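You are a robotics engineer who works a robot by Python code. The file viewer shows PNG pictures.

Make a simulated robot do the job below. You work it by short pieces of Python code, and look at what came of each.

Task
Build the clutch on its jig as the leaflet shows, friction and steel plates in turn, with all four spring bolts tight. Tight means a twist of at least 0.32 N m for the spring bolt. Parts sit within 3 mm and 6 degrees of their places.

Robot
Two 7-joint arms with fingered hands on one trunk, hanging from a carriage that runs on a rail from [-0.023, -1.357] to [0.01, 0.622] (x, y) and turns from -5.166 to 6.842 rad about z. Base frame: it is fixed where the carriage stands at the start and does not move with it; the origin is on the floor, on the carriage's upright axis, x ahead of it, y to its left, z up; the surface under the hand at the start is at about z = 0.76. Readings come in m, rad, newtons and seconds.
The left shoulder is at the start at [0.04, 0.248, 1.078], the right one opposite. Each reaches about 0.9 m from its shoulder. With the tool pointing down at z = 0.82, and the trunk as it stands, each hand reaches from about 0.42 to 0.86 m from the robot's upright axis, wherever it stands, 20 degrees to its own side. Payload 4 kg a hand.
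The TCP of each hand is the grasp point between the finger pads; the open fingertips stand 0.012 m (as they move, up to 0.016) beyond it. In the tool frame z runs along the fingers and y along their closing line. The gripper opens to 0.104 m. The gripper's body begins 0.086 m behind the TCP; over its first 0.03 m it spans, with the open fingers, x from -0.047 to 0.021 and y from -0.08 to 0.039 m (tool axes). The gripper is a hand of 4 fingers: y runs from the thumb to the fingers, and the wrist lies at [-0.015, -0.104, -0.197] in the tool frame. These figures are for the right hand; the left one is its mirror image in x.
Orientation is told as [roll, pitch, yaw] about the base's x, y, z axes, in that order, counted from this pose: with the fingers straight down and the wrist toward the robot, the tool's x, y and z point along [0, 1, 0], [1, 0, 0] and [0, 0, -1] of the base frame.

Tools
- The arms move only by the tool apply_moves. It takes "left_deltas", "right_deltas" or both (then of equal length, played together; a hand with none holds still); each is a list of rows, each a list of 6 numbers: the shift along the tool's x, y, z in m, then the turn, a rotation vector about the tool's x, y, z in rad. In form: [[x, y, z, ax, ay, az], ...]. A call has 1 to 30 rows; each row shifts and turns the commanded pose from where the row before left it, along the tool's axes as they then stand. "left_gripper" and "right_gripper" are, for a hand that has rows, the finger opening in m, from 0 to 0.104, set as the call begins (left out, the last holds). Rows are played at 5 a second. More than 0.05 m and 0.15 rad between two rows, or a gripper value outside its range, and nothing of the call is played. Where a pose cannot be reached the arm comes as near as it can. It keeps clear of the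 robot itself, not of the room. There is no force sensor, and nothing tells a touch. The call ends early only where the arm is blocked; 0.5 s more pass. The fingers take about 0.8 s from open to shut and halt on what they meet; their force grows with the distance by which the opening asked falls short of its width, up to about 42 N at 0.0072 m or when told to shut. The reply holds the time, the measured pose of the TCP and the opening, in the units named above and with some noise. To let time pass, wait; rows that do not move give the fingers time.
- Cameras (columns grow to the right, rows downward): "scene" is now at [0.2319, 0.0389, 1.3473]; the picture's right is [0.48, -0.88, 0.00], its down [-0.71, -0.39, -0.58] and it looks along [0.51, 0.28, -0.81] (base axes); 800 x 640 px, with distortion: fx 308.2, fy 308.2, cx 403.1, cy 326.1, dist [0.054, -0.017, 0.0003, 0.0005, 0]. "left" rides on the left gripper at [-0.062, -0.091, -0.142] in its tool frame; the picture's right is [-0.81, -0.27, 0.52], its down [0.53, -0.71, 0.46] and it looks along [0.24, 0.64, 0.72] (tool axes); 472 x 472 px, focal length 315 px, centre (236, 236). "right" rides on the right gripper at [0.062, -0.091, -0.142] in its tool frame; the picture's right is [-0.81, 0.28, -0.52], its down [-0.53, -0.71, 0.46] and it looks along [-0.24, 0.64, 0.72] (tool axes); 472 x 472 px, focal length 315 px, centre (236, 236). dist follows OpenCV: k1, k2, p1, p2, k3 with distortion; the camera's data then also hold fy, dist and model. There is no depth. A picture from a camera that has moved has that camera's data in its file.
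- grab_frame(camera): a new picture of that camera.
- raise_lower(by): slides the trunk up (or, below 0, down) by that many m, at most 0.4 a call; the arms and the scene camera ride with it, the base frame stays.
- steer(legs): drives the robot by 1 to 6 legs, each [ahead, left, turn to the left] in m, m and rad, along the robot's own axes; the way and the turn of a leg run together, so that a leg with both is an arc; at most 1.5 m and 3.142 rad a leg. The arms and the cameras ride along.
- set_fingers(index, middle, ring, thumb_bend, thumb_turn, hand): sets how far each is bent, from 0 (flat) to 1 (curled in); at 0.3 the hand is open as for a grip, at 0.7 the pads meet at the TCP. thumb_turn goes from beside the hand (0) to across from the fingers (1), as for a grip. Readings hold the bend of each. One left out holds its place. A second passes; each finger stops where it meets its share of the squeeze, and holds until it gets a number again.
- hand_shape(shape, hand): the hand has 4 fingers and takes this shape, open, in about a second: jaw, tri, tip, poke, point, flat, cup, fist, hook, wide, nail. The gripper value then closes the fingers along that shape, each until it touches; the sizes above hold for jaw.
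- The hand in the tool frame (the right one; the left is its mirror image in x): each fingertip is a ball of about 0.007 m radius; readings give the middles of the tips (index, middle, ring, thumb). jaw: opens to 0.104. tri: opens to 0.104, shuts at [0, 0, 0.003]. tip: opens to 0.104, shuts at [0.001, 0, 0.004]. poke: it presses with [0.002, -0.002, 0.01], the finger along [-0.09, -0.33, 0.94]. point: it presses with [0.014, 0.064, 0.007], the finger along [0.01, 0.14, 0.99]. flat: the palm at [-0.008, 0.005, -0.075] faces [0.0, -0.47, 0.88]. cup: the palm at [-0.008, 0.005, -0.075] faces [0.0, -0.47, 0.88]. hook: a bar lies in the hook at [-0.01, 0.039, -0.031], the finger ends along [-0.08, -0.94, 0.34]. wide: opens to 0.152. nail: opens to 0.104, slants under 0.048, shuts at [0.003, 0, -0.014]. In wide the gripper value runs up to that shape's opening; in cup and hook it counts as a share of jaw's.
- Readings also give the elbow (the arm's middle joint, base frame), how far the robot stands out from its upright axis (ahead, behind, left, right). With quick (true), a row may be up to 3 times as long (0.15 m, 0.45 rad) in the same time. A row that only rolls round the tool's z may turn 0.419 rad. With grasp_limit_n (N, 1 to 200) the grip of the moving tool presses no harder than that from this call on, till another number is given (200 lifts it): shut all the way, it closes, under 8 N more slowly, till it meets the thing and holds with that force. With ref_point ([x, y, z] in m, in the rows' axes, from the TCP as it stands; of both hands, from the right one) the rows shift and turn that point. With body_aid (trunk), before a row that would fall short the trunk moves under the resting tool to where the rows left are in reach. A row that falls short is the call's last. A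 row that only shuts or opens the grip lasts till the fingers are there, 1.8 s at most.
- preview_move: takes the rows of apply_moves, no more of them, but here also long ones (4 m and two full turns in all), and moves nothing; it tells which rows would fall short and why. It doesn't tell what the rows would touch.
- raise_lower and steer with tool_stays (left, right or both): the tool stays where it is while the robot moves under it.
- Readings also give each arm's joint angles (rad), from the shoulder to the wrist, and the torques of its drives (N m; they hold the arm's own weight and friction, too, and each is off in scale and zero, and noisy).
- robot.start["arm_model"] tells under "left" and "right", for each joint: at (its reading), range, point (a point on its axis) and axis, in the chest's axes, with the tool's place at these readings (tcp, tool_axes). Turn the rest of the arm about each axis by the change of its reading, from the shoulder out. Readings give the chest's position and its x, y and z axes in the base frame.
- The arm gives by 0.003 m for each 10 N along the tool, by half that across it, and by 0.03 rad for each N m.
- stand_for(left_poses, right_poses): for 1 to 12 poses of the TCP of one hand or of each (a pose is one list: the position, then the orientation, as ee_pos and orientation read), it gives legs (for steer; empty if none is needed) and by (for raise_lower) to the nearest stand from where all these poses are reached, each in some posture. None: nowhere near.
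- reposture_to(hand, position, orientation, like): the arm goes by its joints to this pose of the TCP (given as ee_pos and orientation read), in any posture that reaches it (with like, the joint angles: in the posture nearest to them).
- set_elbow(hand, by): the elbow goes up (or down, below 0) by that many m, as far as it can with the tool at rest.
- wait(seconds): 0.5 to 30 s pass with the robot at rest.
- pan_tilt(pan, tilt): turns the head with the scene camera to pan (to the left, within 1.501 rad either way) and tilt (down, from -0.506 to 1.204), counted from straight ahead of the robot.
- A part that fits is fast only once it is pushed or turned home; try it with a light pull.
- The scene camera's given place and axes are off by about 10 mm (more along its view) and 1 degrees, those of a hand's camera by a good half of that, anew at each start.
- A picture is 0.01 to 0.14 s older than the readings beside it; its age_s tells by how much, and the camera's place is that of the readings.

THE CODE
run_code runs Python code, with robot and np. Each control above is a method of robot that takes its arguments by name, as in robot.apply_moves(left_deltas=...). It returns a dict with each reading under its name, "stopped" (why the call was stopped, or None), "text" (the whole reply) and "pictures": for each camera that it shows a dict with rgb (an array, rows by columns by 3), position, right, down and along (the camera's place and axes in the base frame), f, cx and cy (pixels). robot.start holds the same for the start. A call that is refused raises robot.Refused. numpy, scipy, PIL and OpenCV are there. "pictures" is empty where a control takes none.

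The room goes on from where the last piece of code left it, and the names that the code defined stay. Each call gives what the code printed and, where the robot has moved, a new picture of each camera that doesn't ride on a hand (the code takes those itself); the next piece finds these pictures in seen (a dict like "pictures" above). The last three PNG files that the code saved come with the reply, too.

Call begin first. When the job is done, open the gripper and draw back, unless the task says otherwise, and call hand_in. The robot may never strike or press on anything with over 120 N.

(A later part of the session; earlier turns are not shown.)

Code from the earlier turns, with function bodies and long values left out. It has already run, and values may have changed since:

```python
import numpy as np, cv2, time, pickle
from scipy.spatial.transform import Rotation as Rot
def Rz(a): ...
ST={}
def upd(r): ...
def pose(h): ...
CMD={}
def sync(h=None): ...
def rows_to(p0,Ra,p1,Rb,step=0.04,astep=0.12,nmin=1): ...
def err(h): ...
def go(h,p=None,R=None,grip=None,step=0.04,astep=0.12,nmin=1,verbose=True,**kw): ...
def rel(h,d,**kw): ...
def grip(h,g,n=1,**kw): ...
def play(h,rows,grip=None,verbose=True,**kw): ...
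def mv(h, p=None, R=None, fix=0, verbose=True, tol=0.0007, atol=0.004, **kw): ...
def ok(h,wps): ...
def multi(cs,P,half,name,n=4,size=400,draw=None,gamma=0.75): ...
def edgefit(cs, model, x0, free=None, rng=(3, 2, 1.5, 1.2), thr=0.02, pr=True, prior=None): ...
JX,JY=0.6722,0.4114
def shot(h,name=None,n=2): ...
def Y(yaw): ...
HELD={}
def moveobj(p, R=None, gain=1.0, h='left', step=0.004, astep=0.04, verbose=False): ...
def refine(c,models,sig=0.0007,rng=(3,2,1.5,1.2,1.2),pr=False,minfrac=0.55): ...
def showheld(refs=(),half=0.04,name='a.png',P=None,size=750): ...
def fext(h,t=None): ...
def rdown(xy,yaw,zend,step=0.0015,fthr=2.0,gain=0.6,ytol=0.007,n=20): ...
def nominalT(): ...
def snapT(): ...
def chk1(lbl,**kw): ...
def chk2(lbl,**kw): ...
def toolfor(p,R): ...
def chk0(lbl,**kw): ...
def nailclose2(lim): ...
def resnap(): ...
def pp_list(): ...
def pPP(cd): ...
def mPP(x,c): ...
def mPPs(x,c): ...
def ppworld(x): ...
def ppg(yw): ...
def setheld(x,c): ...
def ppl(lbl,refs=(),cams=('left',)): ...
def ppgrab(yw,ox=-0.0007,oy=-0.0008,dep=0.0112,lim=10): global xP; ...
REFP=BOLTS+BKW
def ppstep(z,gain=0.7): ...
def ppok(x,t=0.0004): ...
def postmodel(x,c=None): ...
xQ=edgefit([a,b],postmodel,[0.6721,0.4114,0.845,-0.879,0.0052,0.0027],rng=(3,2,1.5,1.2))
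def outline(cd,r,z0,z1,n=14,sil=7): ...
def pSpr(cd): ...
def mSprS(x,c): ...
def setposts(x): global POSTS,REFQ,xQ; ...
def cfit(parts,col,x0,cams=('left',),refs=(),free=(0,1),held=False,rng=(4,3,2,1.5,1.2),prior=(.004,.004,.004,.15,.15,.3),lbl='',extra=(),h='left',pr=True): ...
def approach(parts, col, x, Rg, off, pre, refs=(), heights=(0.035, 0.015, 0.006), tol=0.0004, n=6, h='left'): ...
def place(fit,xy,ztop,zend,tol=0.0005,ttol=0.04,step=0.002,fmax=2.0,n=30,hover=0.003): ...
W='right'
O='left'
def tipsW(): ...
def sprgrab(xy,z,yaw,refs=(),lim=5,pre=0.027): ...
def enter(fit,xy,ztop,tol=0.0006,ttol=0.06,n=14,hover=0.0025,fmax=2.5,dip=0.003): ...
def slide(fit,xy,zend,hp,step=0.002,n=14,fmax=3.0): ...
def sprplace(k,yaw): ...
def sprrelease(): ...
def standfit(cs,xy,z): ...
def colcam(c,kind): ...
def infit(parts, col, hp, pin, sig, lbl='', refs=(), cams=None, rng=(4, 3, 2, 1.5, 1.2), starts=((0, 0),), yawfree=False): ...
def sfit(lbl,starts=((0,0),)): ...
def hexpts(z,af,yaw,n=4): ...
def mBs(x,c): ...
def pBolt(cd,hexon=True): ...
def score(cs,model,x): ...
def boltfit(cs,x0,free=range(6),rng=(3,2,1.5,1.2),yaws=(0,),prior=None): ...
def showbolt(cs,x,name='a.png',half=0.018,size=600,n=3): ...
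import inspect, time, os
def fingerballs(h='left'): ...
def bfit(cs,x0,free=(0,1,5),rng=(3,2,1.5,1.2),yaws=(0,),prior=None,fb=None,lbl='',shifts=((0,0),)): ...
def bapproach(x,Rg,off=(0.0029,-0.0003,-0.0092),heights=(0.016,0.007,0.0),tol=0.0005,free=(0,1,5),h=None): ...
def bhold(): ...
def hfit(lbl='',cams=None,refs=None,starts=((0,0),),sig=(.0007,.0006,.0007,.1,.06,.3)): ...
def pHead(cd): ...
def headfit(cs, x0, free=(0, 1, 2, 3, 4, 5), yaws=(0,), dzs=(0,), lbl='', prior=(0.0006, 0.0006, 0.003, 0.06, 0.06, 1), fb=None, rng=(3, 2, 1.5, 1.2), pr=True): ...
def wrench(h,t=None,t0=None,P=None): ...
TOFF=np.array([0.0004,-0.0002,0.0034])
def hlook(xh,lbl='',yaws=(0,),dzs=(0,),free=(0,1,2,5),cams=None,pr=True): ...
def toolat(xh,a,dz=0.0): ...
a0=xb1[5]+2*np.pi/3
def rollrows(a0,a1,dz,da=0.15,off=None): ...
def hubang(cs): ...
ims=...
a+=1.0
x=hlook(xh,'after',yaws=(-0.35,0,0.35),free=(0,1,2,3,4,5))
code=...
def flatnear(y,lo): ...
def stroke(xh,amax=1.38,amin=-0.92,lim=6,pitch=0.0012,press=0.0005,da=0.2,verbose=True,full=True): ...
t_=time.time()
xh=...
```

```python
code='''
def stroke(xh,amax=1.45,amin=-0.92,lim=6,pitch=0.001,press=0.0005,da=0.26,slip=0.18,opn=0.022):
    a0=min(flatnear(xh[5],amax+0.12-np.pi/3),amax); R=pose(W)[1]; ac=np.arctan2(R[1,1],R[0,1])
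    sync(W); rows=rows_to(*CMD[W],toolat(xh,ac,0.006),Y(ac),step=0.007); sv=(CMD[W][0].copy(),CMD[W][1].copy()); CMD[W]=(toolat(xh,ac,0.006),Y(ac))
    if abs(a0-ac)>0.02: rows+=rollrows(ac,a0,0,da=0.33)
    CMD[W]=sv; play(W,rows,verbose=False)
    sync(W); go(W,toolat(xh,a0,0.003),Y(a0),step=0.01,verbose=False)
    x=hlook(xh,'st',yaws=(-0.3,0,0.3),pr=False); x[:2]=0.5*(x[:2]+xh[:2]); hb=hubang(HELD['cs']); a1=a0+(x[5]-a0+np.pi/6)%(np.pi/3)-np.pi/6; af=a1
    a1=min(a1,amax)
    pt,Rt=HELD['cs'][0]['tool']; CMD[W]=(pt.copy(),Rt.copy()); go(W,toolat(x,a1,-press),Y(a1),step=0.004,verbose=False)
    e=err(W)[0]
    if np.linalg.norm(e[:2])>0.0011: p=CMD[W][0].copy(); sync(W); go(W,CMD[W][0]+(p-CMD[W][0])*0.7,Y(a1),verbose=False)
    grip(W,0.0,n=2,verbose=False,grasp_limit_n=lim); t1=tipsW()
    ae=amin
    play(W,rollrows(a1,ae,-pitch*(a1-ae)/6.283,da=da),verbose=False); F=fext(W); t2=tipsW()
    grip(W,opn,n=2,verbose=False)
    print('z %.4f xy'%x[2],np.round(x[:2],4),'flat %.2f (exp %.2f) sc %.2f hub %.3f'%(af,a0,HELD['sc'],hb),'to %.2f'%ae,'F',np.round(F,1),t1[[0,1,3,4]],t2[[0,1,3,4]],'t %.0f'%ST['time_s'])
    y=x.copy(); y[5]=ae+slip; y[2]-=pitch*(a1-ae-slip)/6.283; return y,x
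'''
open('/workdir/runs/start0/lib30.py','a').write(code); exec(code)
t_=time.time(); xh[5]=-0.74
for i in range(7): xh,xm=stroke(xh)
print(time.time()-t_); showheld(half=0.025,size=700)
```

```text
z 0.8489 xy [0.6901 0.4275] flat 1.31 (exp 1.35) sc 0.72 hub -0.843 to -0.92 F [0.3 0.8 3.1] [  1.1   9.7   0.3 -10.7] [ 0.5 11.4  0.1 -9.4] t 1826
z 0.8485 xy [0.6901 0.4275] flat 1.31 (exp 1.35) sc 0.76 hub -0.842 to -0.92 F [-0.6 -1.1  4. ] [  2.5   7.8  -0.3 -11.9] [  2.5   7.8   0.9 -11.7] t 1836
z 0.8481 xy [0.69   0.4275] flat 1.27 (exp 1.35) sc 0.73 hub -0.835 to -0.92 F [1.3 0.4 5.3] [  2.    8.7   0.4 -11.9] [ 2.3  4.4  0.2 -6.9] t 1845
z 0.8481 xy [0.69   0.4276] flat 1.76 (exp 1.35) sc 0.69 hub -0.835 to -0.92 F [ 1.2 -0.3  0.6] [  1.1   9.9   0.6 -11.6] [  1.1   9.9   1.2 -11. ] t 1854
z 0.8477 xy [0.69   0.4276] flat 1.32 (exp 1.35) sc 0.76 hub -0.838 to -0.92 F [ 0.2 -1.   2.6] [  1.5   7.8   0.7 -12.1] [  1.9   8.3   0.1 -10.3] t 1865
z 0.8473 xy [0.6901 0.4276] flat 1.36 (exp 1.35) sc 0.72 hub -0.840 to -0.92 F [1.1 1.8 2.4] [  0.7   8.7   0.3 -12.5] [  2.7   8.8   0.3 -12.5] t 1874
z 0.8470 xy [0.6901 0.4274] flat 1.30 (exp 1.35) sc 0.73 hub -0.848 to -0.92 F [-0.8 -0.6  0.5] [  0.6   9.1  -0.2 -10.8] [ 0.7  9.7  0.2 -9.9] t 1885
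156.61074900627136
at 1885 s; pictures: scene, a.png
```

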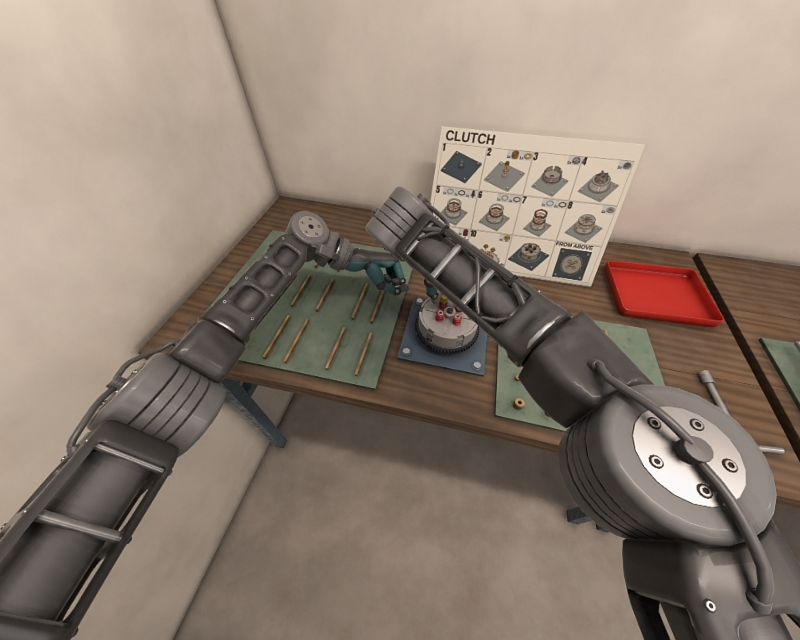

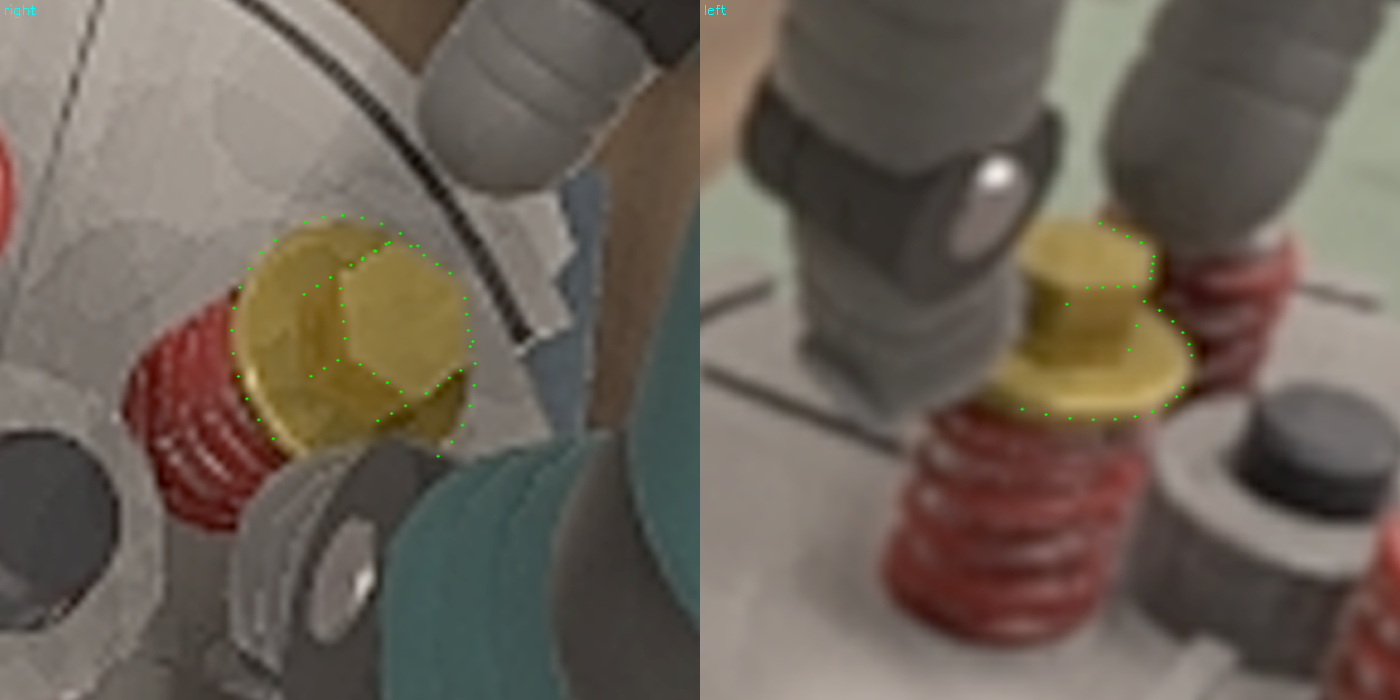

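```python
t_=time.time()
for i in range(7):
    xh,xm=stroke(xh)
    if xm[2]<0.8453: break
print(time.time()-t_); showheld(half=0.025,size=700)
```

```text
z 0.8466 xy [0.6902 0.4274] flat 1.33 (exp 1.35) sc 0.74 hub -0.848 to -0.92 F [3.4 3.7 1.6] [  1.    9.9   0.2 -11.1] [  1.5   8.    2.9 -10.1] t 1895
z 0.8464 xy [0.6902 0.4274] flat 1.59 (exp 1.35) sc 0.71 hub -0.844 to -0.92 F [-5.3 -1.5  3.6] [  0.7  11.4   0.1 -11.5] [ 0.6  8.9 -0.1 -8.2] t 1904
z 0.8465 xy [0.69   0.4276] flat 1.62 (exp 1.35) sc 0.74 hub -0.831 to -0.92 F [2.6 3.6 2.4] [  1.4  10.9   0.5 -10.5] [  1.2  10.2   0.5 -10.5] t 1914
z 0.8464 xy [0.6902 0.4275] flat 1.64 (exp 1.35) sc 0.74 hub -0.852 to -0.92 F [2.5 3.5 3.6] [  1.2  10.3  -0.3 -11.3] [  1.8   7.9  -0.1 -12.2] t 1923
z 0.8465 xy [0.6902 0.4273] flat 1.61 (exp 1.35) sc 0.75 hub -0.856 to -0.92 F [3.7 3.4 1.5] [  1.3   8.7  -0.3 -11.9] [  0.8   8.6  -0.3 -11.9] t 1932
z 0.8465 xy [0.6902 0.4275] flat 1.62 (exp 1.35) sc 0.72 hub -0.844 to -0.92 F [4.  2.9 0.9] [  1.4   8.9  -0.3 -11.7] [  1.9   9.4   2.6 -10.3] t 1941
z 0.8464 xy [0.6903 0.4275] flat 1.58 (exp 1.35) sc 0.77 hub -0.844 to -0.92 F [8.5 5.5 2.2] [  2.4   8.3   0.8 -12.8] [ 2.3  5.1  1.7 -8.6] t 1951
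149.78214168548584
at 1951 s; pictures: scene, a.png
```

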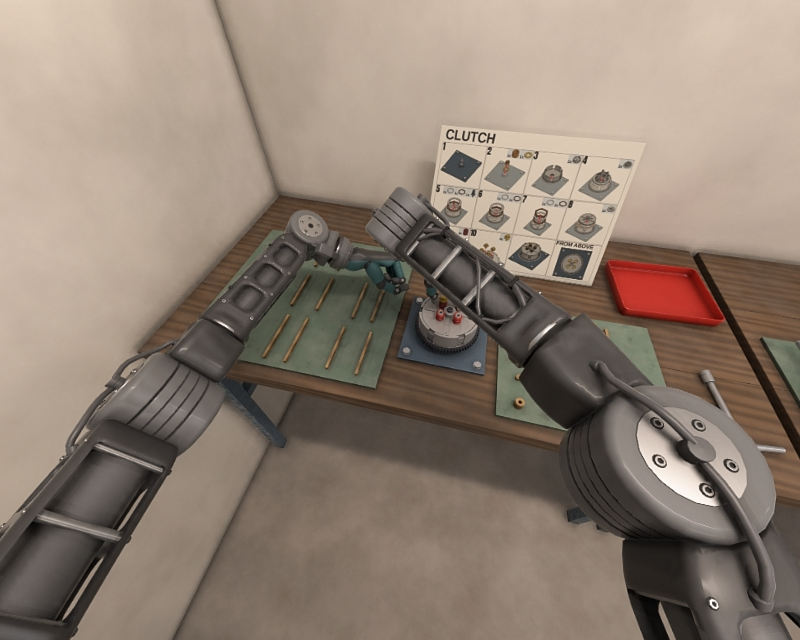

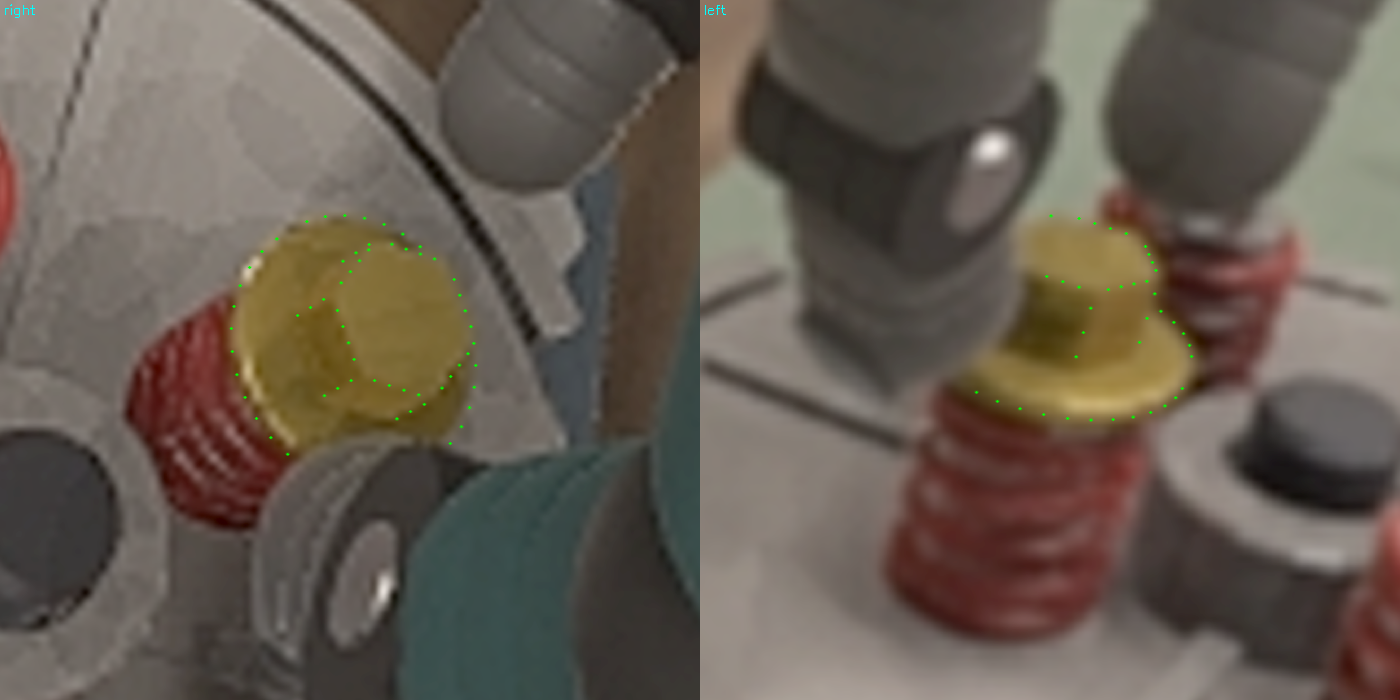

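```python
HEADS={1:xm.copy()}
sync(W); rel(W,[0,0,0.035],step=0.012,verbose=False)
mv(W,[0.66,0.33,0.90],Y(0.3),astep=0.15); 
upd(robot.hand_shape(shape='nail',hand=W)); grip(W,0.03,n=2,verbose=False,grasp_limit_n=5); print(tipsW())
Rg=Y(0.81); xB=np.array([0.6473,0.0747,0.7682,0,0,0])
print(ok(W,[([0.6473,0.0747,0.86],Rg),([0.6473,0.0747,0.775],Rg)]))
mv(W,[0.6473,0.0747,0.86],Rg); mv(W,[0.6493,0.0727,0.805],Rg)
SH=((0,0),(0.0015,0),(-0.0015,0),(0,0.0015),(0,-0.0015))
c=shot(W); x=bfit([c],xB,fb=fingerballs(W),shifts=SH,yaws=(-0.35,0,0.35)); showheld(half=0.035,size=900,P=x[:3]+[0,0,0.015])
```

```text
right p [0.6612 0.3316 0.8989] o [-0.003  0.004  0.297] gap 0.0223 err mm [ 1.2  1.6 -1.1] mrad [-4.  3. -3.] t 1954.3
[  1.6  21.  -13.8   2.3 -22.4 -14.9]
True
right p [0.6454 0.0703 0.8575] o [ 0.002 -0.006  0.816] gap 0.0303 err mm [-1.9 -4.4 -2.5] mrad [ 6. -3.  6.] t 1959.3
right p [0.6497 0.0757 0.8062] o [-0.002  0.008  0.808] gap 0.0303 err mm [0.4 3.  1.2] mrad [-7.  4. -2.] t 1960.2
 bolt [0.6472 0.0746 0.7682 0.     0.     0.1517] sc 0.77 flange in tool [ 1.8 -2.3 23.2] F [-0.5 -0.  -0.1]
at 1960 s; pictures: scene, a.png
```

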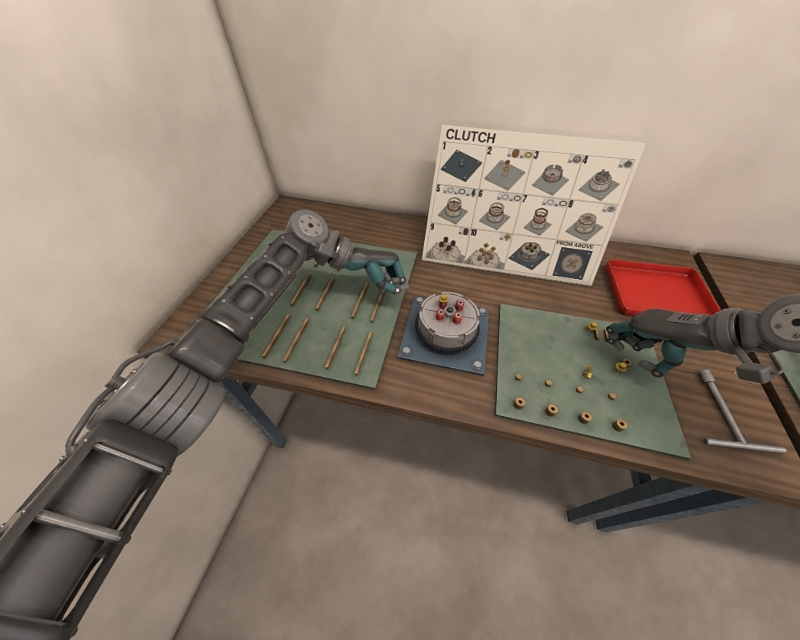

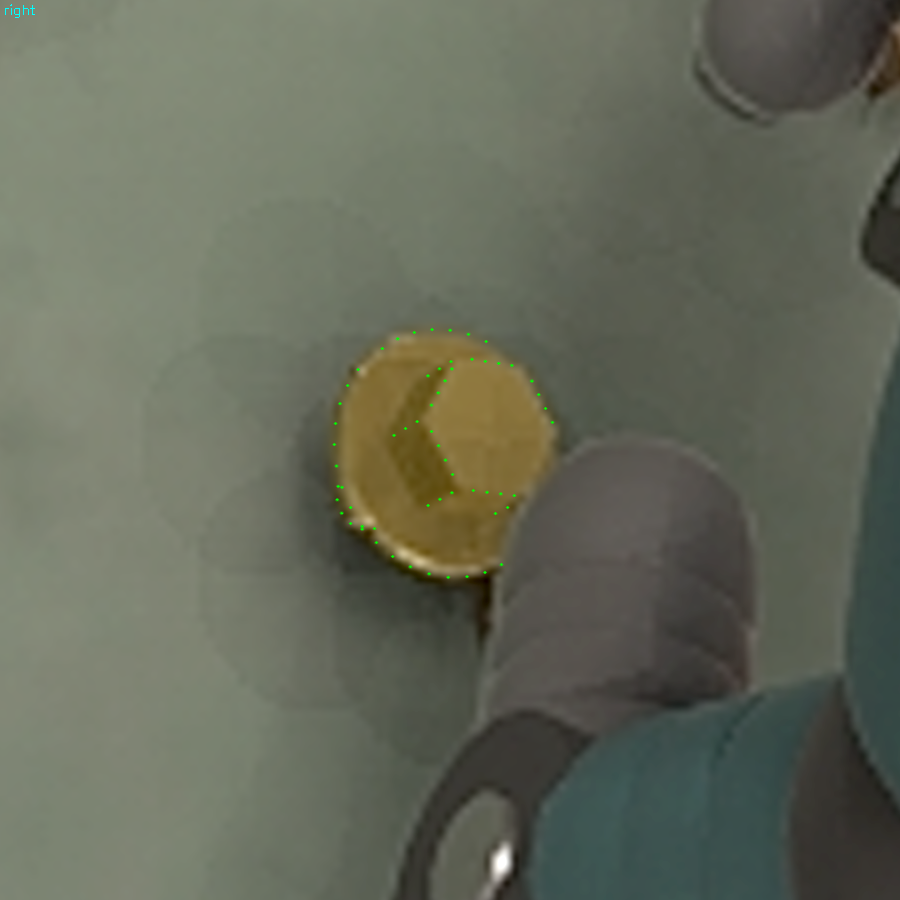

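```python
code='''
def bclose(x):
    ims=[]; pr=(.001,.001,1,.1,.1,.3)
    for g,l in [(0.0215,4),(0.0165,4),(0.0125,4),(0.0,5)]:
        grip(W,g,n=2,verbose=False,grasp_limit_n=l); c=shot(W); ims.append((str(g),c)); x=bfit([c],x,free=(0,1,3,4,5),fb=fingerballs(W),prior=pr); print(g,tipsW(),ST[W+'_finger_gap'])
        if np.hypot(x[3],x[4])>0.15: break
    multi(ims,x[:3]+[0,0,0.015],0.03,'b.png',n=4,size=480); return x
def blift():
    bhold(); HELD['pin']=np.array([HELD['u'][0],-0.0003,-0.0082]); sync(W)
    for dz in (0.002,0.003,0.006,0.012):
        rel(W,[0,0,dz],step=0.004,verbose=False); x=hfit('lift',cams=(W,),refs=()); print(tipsW(),ST[W+'_finger_gap'])
        if ST[W+'_finger_gap']<0.0105 or HELD['sc']<0.45: break
    showheld(half=0.025,P=x[:3]+[0,0,0.012]); return x
'''
open('/workdir/runs/start0/lib30.py','a').write(code); exec(code)
Rg=Y(0.9); x=bapproach(x,Rg,off=(0.003,-0.0003,-0.0099),tol=0.0006); print(tipsW())
pt,Rt=HELD['cs'][0]['tool']; e=Rt.T@(x[:3]+[0,0,0.0148]-pt)-[0.003,-0.0003,-0.0099]
if np.abs(e).max()<0.0009: x=bclose(x)
showheld(half=0.035,size=700,P=x[:3]+[0,0,0.015])
```

```text
h16 bolt [0.6464 0.0741 0.7682 0.     0.     0.1733] sc 0.71 flange in tool [ 3.  -1.4  6.3] F [-0.3  0.   0.3]
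h16 bolt [0.6461 0.0748 0.7682 0.     0.     0.181 ] sc 0.77 flange in tool [3.2 0.  5.5] F [-0.4 -0.1  0.1]
h7 bolt [0.6463 0.0753 0.7682 0.     0.     0.1633] sc 0.75 flange in tool [ 1.1  0.9 -3.1] F [-0.7 -0.1  0.3]
h7 bolt [0.6457 0.0756 0.7682 0.     0.     0.1669] sc 0.74 flange in tool [ 3.1 -0.3 -2.8] F [ 0.2  0.2 -0.3]
h0 bolt [0.6465 0.0746 0.7682 0.     0.     0.178 ] sc 0.74 flange in tool [  3.7  -0.4 -11. ] F [-0.5 -0.2  0. ]
h0 bolt [0.6469 0.0754 0.7682 0.     0.     0.1569] sc 0.76 flange in tool [ 2.5 -1.1 -9.2] F [-0.3  0.3 -0.3]
h0 bolt [0.6475 0.0746 0.7682 0.     0.     0.1802] sc 0.71 flange in tool [ 2.8  0.6 -9.3] F [ 0.3  0.1 -0.4]
h0 bolt [0.6463 0.0741 0.7682 0.     0.     0.1719] sc 0.77 flange in tool [  4.1  -0.4 -10.5] F [-0.4  0.3 -0.4]
h0 bolt [0.6468 0.0744 0.7682 0.     0.     0.1782] sc 0.73 flange in tool [ 3.1 -0.6 -9.2] F [-0.5 -0.1  0.4]
[  1.8  22.4 -14.1   2.3 -22.4 -14.9]
 bolt [ 0.6473  0.0741  0.7682 -0.0195 -0.025   0.1918] sc 0.77 flange in tool [ 2.9 -0.5 -9.3] F [ 0.  -0.1 -0.1]
0.0215 [  3.9  18.1 -13.7   3.6 -18.2 -15.4] 0.0217
 bolt [ 0.6471  0.0748  0.7682 -0.0092  0.0019  0.208 ] sc 0.77 flange in tool [ 3.1  0.1 -9.3] F [-0.4 -0.4  0.3]
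0.0165 [  2.9  16.1 -13.9   2.7 -16.3 -15.1] 0.0172
 bolt [ 0.6472  0.0753  0.7682 -0.0019  0.0258  0.1944] sc 0.83 flange in tool [ 3.2  0.6 -8.9] F [-0.3  0.   0.7]
0.0125 [  2.9  13.7 -13.7   2.2 -14.8 -15.6] 0.0151
 bolt [ 0.6472  0.0749  0.7682 -0.016   0.0228  0.1776] sc 0.84 flange in tool [ 3.1  0.5 -8.8] F [-0.2 -0.1  1.3]
0.0 [  2.9  13.7 -13.7   2.  -14.  -17.1] 0.0149
at 1971 s; pictures: scene, b.png, a.png
```

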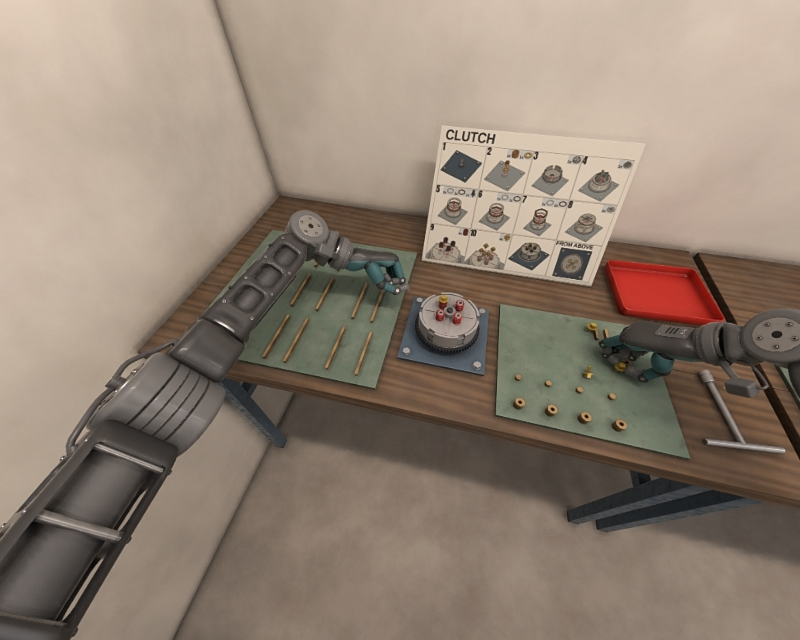

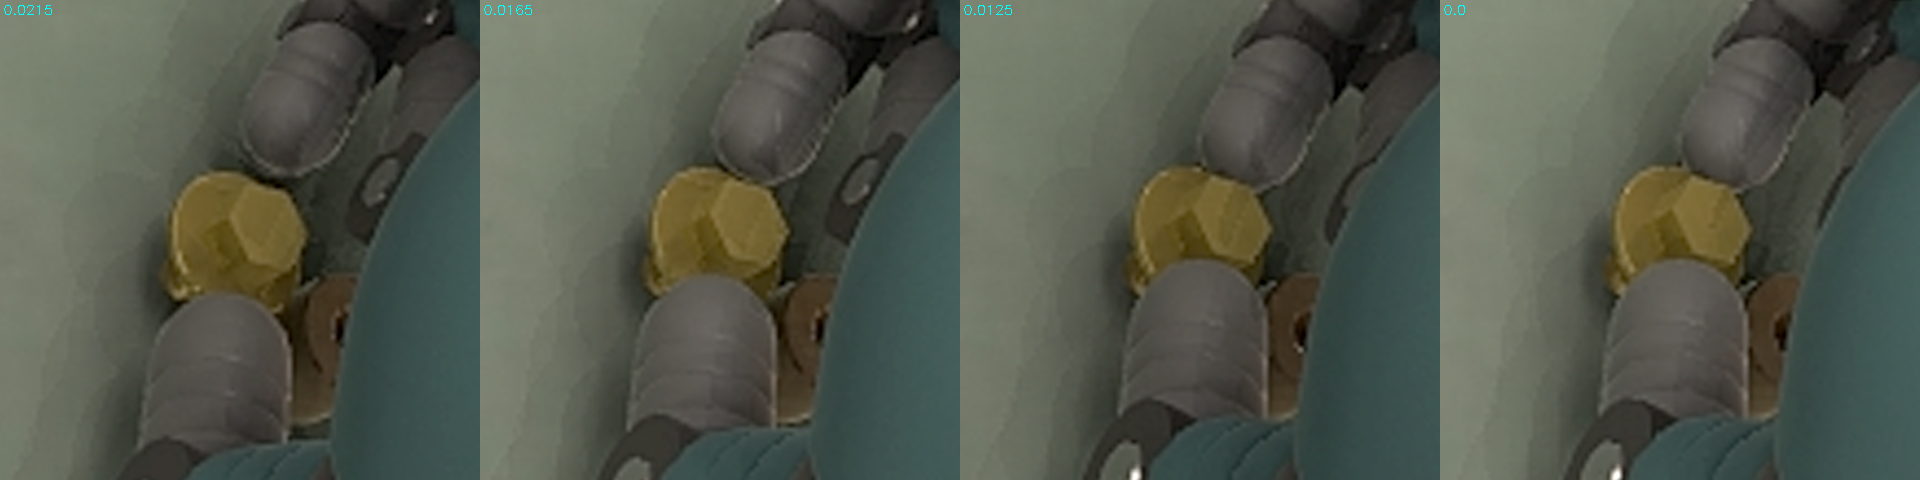

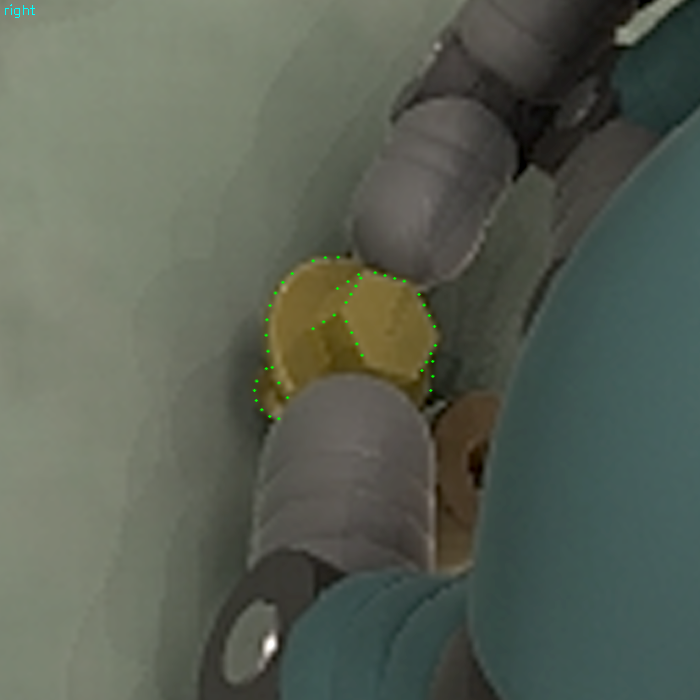

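```python
grip(W,0.024,n=2,verbose=False,grasp_limit_n=4); x=bfit([shot(W)],[*x[:3],0,0,x[5]],fb=fingerballs(W)); print(tipsW())
x=bapproach(x,Rg,off=(0.0031,-0.0002,-0.0104),heights=(0.0,),tol=0.0006)
pt,Rt=HELD['cs'][0]['tool']; e=Rt.T@(x[:3]+[0,0,0.0148]-pt)-[0.0031,-0.0002,-0.0104]; print(e)
if np.abs(e).max()<0.0008:
    ims=[]
    for g,l in [(0.0175,4),(0.0125,4),(0.0,5)]:
        grip(W,g,n=2,verbose=False,grasp_limit_n=l); c=shot(W); ims.append((str(g),c)); x=bfit([c],x,free=(0,1,3,4,5),fb=fingerballs(W),prior=(.001,.001,1,.1,.1,.3)); print(g,tipsW(),ST[W+'_finger_gap'])
showheld(half=0.03,size=700,P=x[:3]+[0,0,0.015])
```

```text
bolt [0.6471 0.0746 0.7682 0.     0.     0.171 ] sc 0.73 flange in tool [ 3.  -0.3 -9.3] F [-0.3 -0.3  0.1]
[  2.8  19.5 -14.1   2.2 -20.6 -15.2]
h0 bolt [0.6467 0.0746 0.7682 0.     0.     0.1646] sc 0.70 flange in tool [ 3.2 -0.4 -9.6] F [ 0.1 -0.3  0.1]
h0 bolt [0.647  0.0748 0.7682 0.     0.     0.1631] sc 0.77 flange in tool [  2.7  -0.4 -10.3] F [-0.7  0.   0.2]
[-0.0004 -0.0002  0.0001]
 bolt [ 0.6469  0.0747  0.7682 -0.0139  0.0022  0.1896] sc 0.77 flange in tool [  2.9  -0.2 -10.4] F [-0.1 -0.2  0. ]
0.0175 [  2.8  15.  -13.7   2.  -15.9 -16.5] 0.0172
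 bolt [ 0.6474  0.075   0.7682 -0.0105 -0.0009  0.1487] sc 0.77 flange in tool [  3.4  -0.1 -10.2] F [-0.4 -0.   1.7]
0.0125 [  2.8  15.  -13.7   2.3 -14.3 -15.9] 0.0152
 bolt [ 0.6475  0.0753  0.7682 -0.005  -0.0235  0.1394] sc 0.76 flange in tool [  3.8  -0.  -10.2] F [ 0.1 -0.2  1.6]
0.0 [  3.7  13.3 -13.8   2.6 -13.7 -16.3] 0.0148
at 1976 s; pictures: scene, a.png
```

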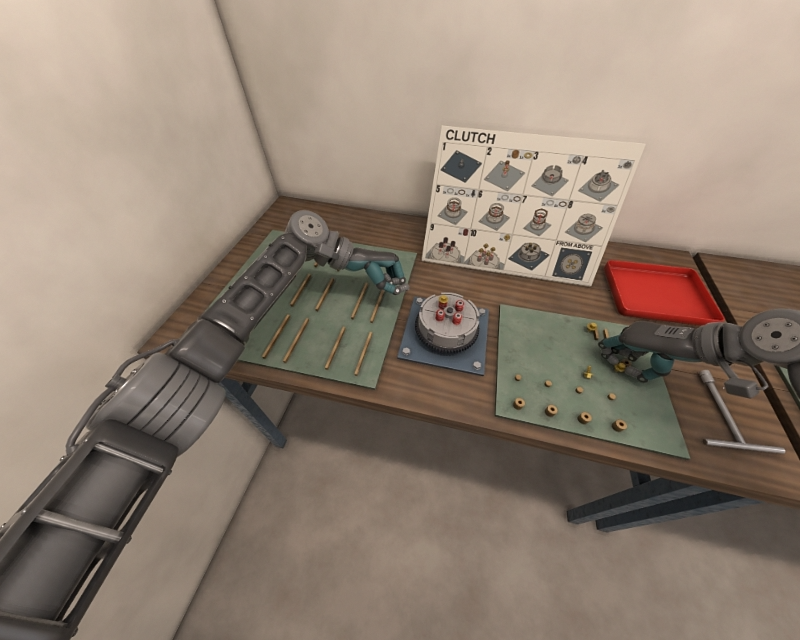

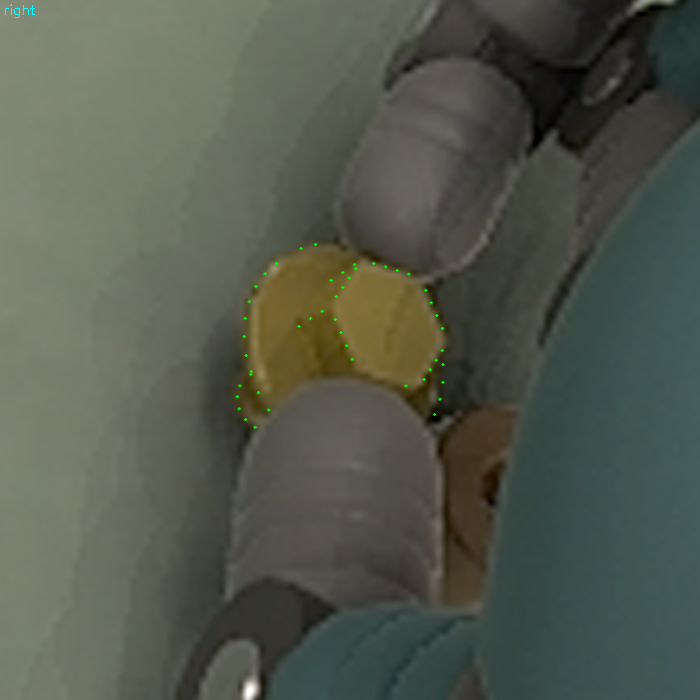

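```python
x=blift()
```

```text
lift x [ 0.6462  0.0765  0.7697  0.0183 -0.0052  0.1509] pin [ 3.6  0.3 -9.3] [ 0.014 -0.018 -2.319] sc 0.74 F [ 0.2 -0.  -0.7] t 1976.7
[  3.7  13.3 -13.8   3.7 -13.9 -15.1] 0.0148
lift x [ 0.648   0.0765  0.7702 -0.0111 -0.0227  0.1435] pin [ 3.2  0.7 -8.8] [-0.018 -0.006 -2.328] sc 0.77 F [ 0.3  0.3 -0.7] t 1977.3
[  3.7  13.3 -13.8   3.7 -13.9 -15.1] 0.0148
lift x [ 0.646   0.0763  0.7774 -0.0381 -0.0213  0.1239] pin [ 3.   0.8 -8.5] [-0.033  0.016 -2.346] sc 0.74 F [ 0.3  0.4 -0.6] t 1977.9
[  3.7  13.3 -13.8   3.7 -13.9 -15.1] 0.0148
lift x [ 0.6473  0.0783  0.7892 -0.0021 -0.0055  0.1114] pin [ 3.2  0.9 -8.4] [ 0.001 -0.002 -2.36 ] sc 0.72 F [ 0.7  0.5 -1.3] t 1978.9
[  3.7  13.3 -13.8   3.7 -13.9 -15.1] 0.0148
at 1979 s; pictures: scene, a.png
```

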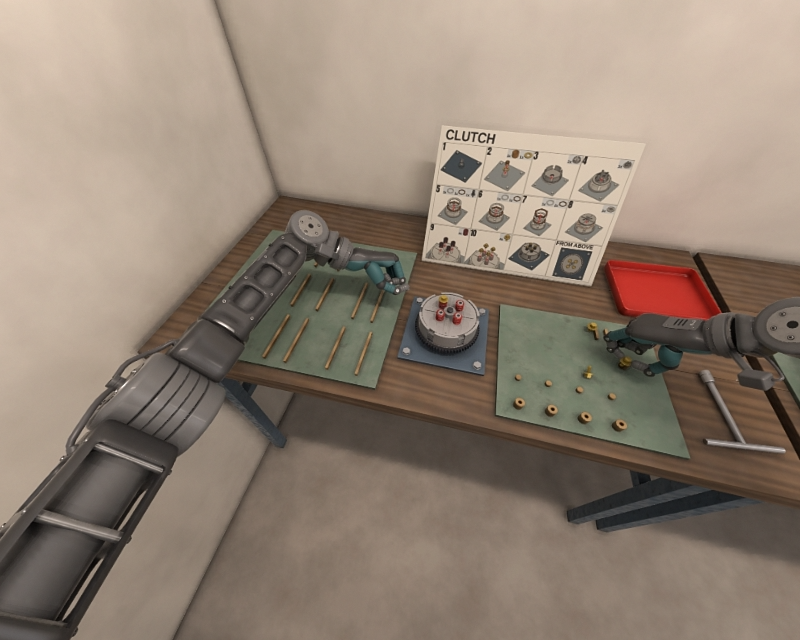

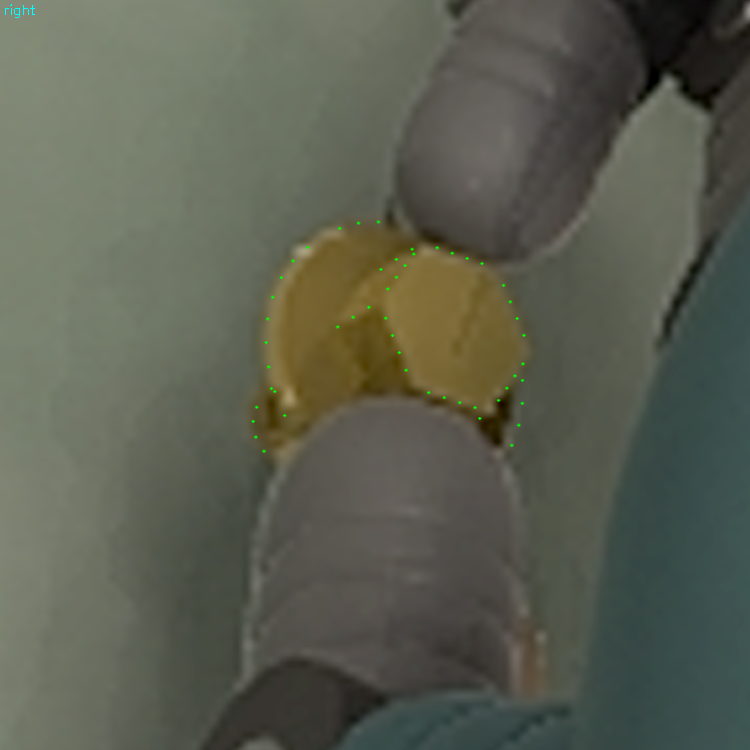

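```python
code='''
def hfit(lbl='',cams=None,refs=None,starts=((0,0),),sig=(.0007,.0006,.0007,.1,.06,.3)):
    h=pose(W)[0]; zt=h[2]-0.0066; near=np.hypot(h[0]-JX,h[1]-JY)<0.04; zmin=(0.8465-zt) if near else -1
    def parts(cd):
        P,T=pBolt(cd); k=(P[:,2]>zmin)|(P[:,2]>0.0135); return P[k],T[k]
    return infit(parts,None,0.0148,HELD['pin'].copy(),sig,lbl,REFQ if refs is None else refs,cams=cams or (W,O),starts=starts,yawfree=True,rng=(3,2,1.5,1.2))
def bplace(k,yaw):
    Rn=Y(yaw); HELD['pin']=HELD['u'][:3].copy(); sync(W); rel(W,[0,0,0.875-HELD['x'][2]],step=0.02,verbose=False)
    go(W,np.array([*POSTS[k][:2],0.862+0.0148])-Rn@HELD['pin'],Rn,step=0.02,astep=0.08,verbose=False)
    x=hfit('over'); x=hfit('again'); print(tipsW(),ST[W+'_finger_gap'])
    if HELD['sc']<0.5: showheld(REFQ,half=0.03,size=800,P=x[:3]); return 'lost'
    moveobj([*POSTS[k][:2],0.8495],None,h=W,step=0.004); x=hfit('low')
    r=enter(hfit,POSTS[k][:2],0.845,tol=0.0004,ttol=9,n=10,hover=0.002,dip=0.0028,fmax=2.5); print(r)
    if r=='in': r=slide(hfit,POSTS[k][:2],0.8362,0.0148,step=0.002,n=8,fmax=3.0); print(r)
    showheld(half=0.025,size=800,P=POSTS[k][:2].tolist()+[0.852]); return r
def brelease(k):
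    grip(W,0.03,n=3,verbose=False,grasp_limit_n=4); print(tipsW()); y=HELD['x'][5]
    sync(W); rel(W,[0,0,0.02],step=0.005,verbose=False)
    cs=[refine(shot(h),REFQ) for h in (W,O)]
    xh=headfit(cs,[*POSTS[k][:2],0.8503,0,0,y],dzs=(0,0.002),yaws=(-0.3,0,0.3),fb=fingerballs(W)); showheld(half=0.025,size=700,name='b.png'); print('hub',hubang(cs)); return xh
'''
open('/workdir/runs/start0/lib30.py','a').write(code); exec(code)
cb=refine(shot(O),REFP); xq=edgefit([cb],postmodel,xQ,rng=(2,1.5,1.2),free=[3]); setposts(xq); print(POSTS)
r=bplace(3,0.0)
```

```text
fit [ 0.6721  0.4114  0.845  -0.7945  0.0054  0.0029] n 141 med 0.45
[array([0.6889, 0.3943, 0.845 ]), array([0.6893, 0.4282, 0.845 ]), array([0.6553, 0.4285, 0.845 ]), array([0.655 , 0.3946, 0.845 ])]
over x [ 0.6557  0.3922  0.8626  0.0019  0.002  -0.9679] pin [ 3.8  0.7 -9. ] [ 0.002  0.001 -2.539] sc 0.60 F [-0.4 -0.3  0.4] t 1984.4
again x [ 0.6558  0.3921  0.8625  0.0199 -0.0145 -0.7527] pin [ 3.5  0.6 -8.9] [ 0.019 -0.015 -2.324] sc 0.63 F [-0.4 -0.3  0.4] t 1984.4
[  3.7  13.3 -13.8   3.7 -13.9 -15.1] 0.0148
low x [ 0.6537  0.396   0.8479  0.0465  0.0892 -0.875 ] pin [ 3.8  1.3 -8.3] [ 0.046  0.088 -2.45 ] sc 0.58 F [-1.  -0.   0.4] t 1985.4
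en x [ 0.6542  0.3944  0.8468  0.0202  0.0788 -0.8163] pin [ 3.5  1.4 -8.3] [ 0.019  0.078 -2.39 ] sc 0.62 F [-0.6 -0.2  0.4] t 1985.8
en x [ 0.654   0.3946  0.8467  0.0192  0.0869 -0.8897] pin [ 3.6  1.3 -8.4] [ 0.018  0.086 -2.463] sc 0.65 F [ 0.1  0.3 -0.4] t 1986.1
en x [ 0.6555  0.3952  0.8476  0.0537  0.0598 -0.8957] pin [ 3.8  1.4 -8.3] [ 0.053  0.058 -2.47 ] sc 0.61 F [ 0.5 -0.  -0.5] t 1986.5
en x [ 0.6555  0.3955  0.8477  0.059   0.0547 -0.8994] pin [ 3.8  1.3 -8.4] [ 0.058  0.053 -2.474] sc 0.61 F [ 0.1  0.1 -0.4] t 1986.8
en x [ 0.6539  0.3953  0.8456  0.0561  0.0785 -0.9008] pin [ 3.6  1.4 -8.2] [ 0.055  0.077 -2.476] sc 0.66 F [0.  0.2 0.1] t 1987.4
en x [ 0.6553  0.3937  0.8464  0.0434  0.0398 -0.7347] pin [ 3.3  0.8 -8.3] [ 0.043  0.038 -2.309] sc 0.63 F [ 0.4 -0.1 -0.4] t 1987.8
en x [ 0.6554  0.3947  0.8487  0.0433  0.0317 -0.7287] pin [ 3.1  1.1 -7.9] [ 0.042  0.03  -2.303] sc 0.60 F [ 0.4  0.1 -0.2] t 1988.3
en x [ 0.6551  0.3945  0.8465  0.0279  0.0497 -0.7671] pin [ 3.3  0.7 -8.3] [ 0.027  0.048 -2.34 ] sc 0.63 F [-0.8 -0.2  0.5] t 1988.8
en x [ 0.655   0.3951  0.8431  0.0766  0.0262 -0.7415] pin [ 3.5  0.7 -8.5] [ 0.076  0.025 -2.315] sc 0.63 F [1.2 0.5 0. ] t 1989.7
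in
sl x [ 0.6545  0.395   0.8422  0.0434  0.0263 -0.7462] pin [ 3.2  0.8 -8.2] [ 0.042  0.024 -2.318] sc 0.68 F [0.8 0.2 0.4] t 1990.2
sl x [ 0.6545  0.3953  0.84    0.0524  0.0376 -0.7383] pin [ 3.3  0.7 -8.4] [ 0.052  0.036 -2.312] sc 0.67 F [ 0.3 -0.3  0.6] t 1990.7
sl x [ 0.6542  0.3954  0.8375  0.0511  0.0433 -0.7169] pin [ 3.8  0.5 -8.3] [ 0.051  0.042 -2.292] sc 0.72 F [-0.9  0.3  0.6] t 1991.3
sl x [ 0.6552  0.3949  0.8359  0.026  -0.0085 -0.7961] pin [ 3.8  0.5 -8.1] [ 0.025 -0.011 -2.368] sc 0.64 F [-1.  -0.3  1.1] t 1991.7
down
at 1992 s; pictures: scene, a.png
```

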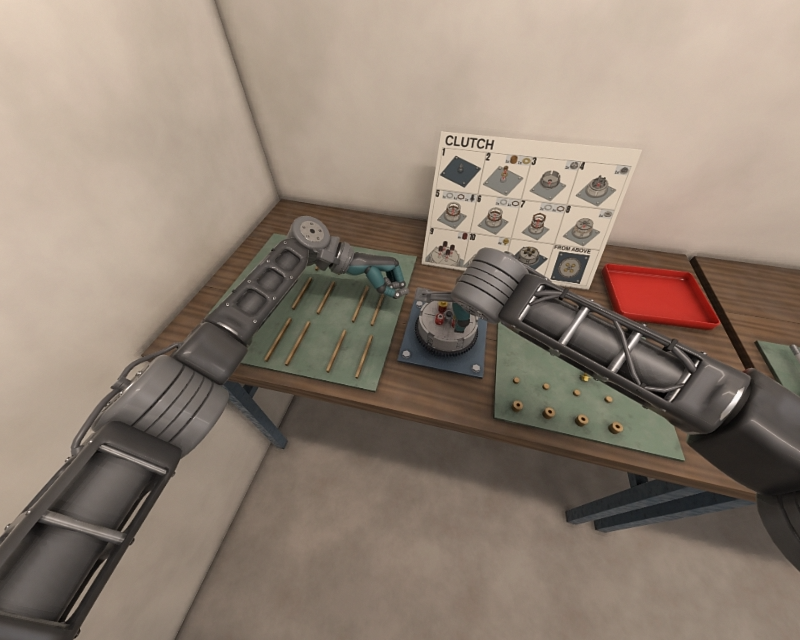

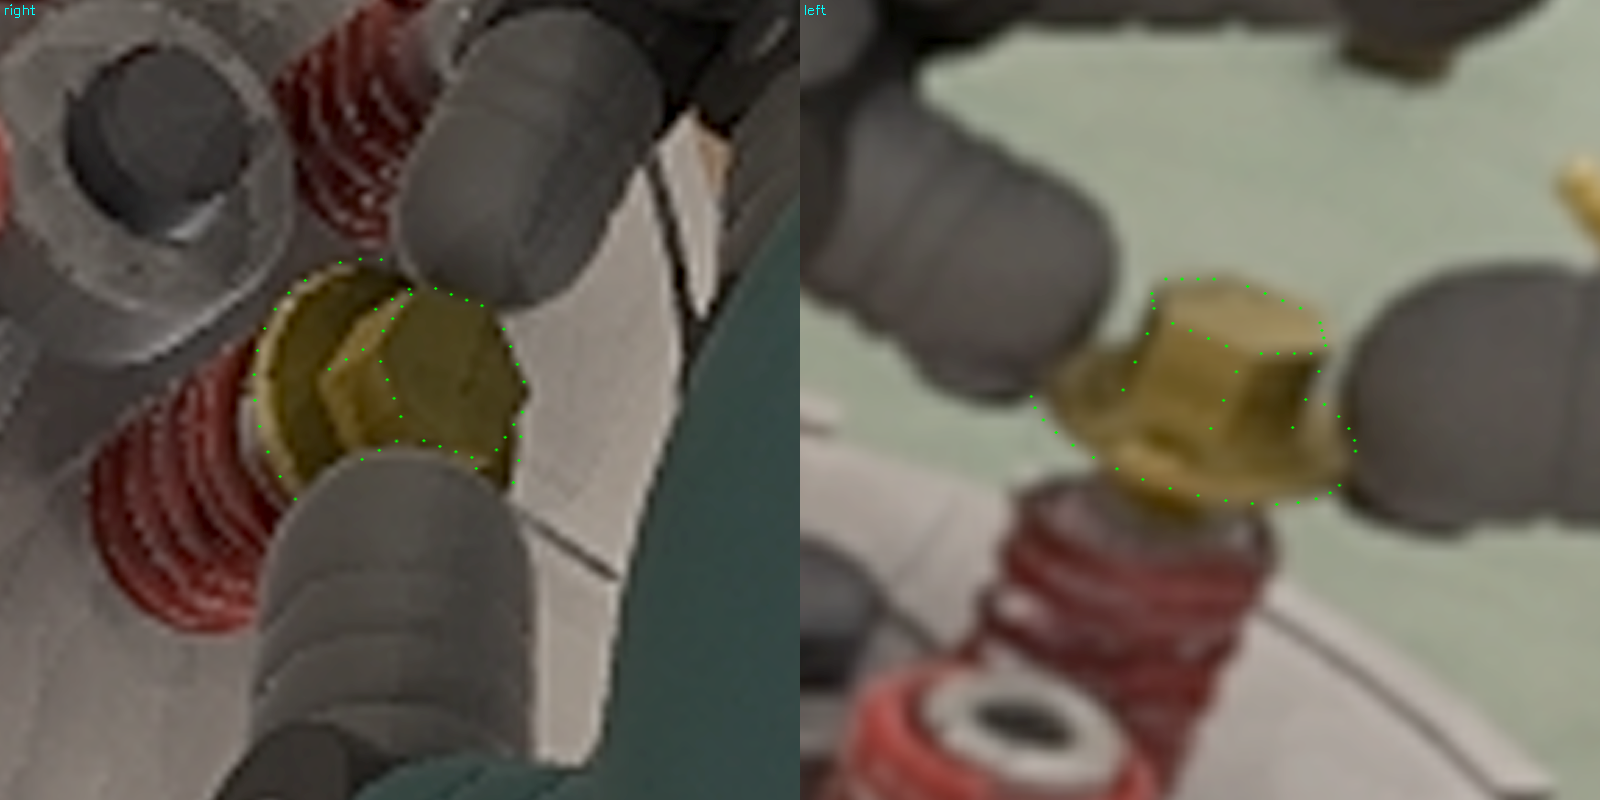

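```python
xh=brelease(3); xh[3:5]=0
sync(W); rel(W,[0,0,0.02],step=0.015,verbose=False)
upd(robot.hand_shape(shape='tip',hand=W)); grip(W,0.022,n=2,verbose=False,grasp_limit_n=5); print(tipsW())
P=np.array([*xh[:2],0.862]); print(ok(W,[(P+[0,0,0.02],Y(a)) for a in (0.7,1.45,0.7,0,-0.92)]))
mv(W,toolat(xh,0.5,0.012),Y(0.5),step=0.015)
ZL=[]
for i in range(6):
    xh,xm=stroke(xh); ZL.append(xm[2])
showheld(half=0.025,size=700)
```

```text
[  1.   22.1 -14.1   1.4 -23.1 -15. ]
 head [ 0.6547  0.3946  0.8499  0.0194  0.0234 -0.7862] yaw60 15.0 sc 0.63
hub -0.808646399557479
[  0.   17.4   3.9   0.1 -18.5   2.9]
True
right p [0.6542 0.3954 0.8741] o [0.001 0.002 0.499] gap 0.0223 err mm [-0.9  1.1  0.4] mrad [-0.  2. -1.] t 2000.0
z 0.8502 xy [0.6548 0.3947] flat 1.30 (exp 1.31) sc 0.63 hub -0.794 to -0.92 F [-1.9 -0.8  1.9] [  1.2   9.1   0.1 -10.9] [  2.1   8.7   0.1 -10.9] t 2008
z 0.8499 xy [0.6548 0.3949] flat 1.34 (exp 1.35) sc 0.70 hub -0.800 to -0.92 F [ 0.  -1.3  2.5] [  0.8   8.9  -0.6 -10.8] [  2.2   8.4  -0.6 -10.8] t 2018
z 0.8495 xy [0.6548 0.395 ] flat 1.30 (exp 1.35) sc 0.70 hub -0.808 to -0.92 F [-1.3 -0.9  2.7] [  1.4   8.7  -0.2 -12. ] [  1.8   9.4  -0.4 -11.3] t 2028
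z 0.8490 xy [0.6547 0.395 ] flat 1.37 (exp 1.35) sc 0.70 hub -0.805 to -0.92 F [-0.7 -0.7  0.3] [  1.4   7.7   0.7 -13.2] [  1.4   7.7  -0.4 -12.8] t 2037
z 0.8487 xy [0.6547 0.3952] flat 1.34 (exp 1.35) sc 0.71 hub -0.813 to -0.92 F [ 0.1 -2.4  2.5] [  0.9   7.    0.2 -13.5] [  0.6   8.6  -1.7 -11.1] t 2046
z 0.8484 xy [0.6547 0.3952] flat 1.45 (exp 1.35) sc 0.70 hub -0.810 to -0.92 F [-0.3 -1.6  2.5] [  1.2   9.    0.3 -12.3] [  1.1   9.9   0.4 -10.2] t 2055
at 2055 s; pictures: scene, b.png, a.png
```

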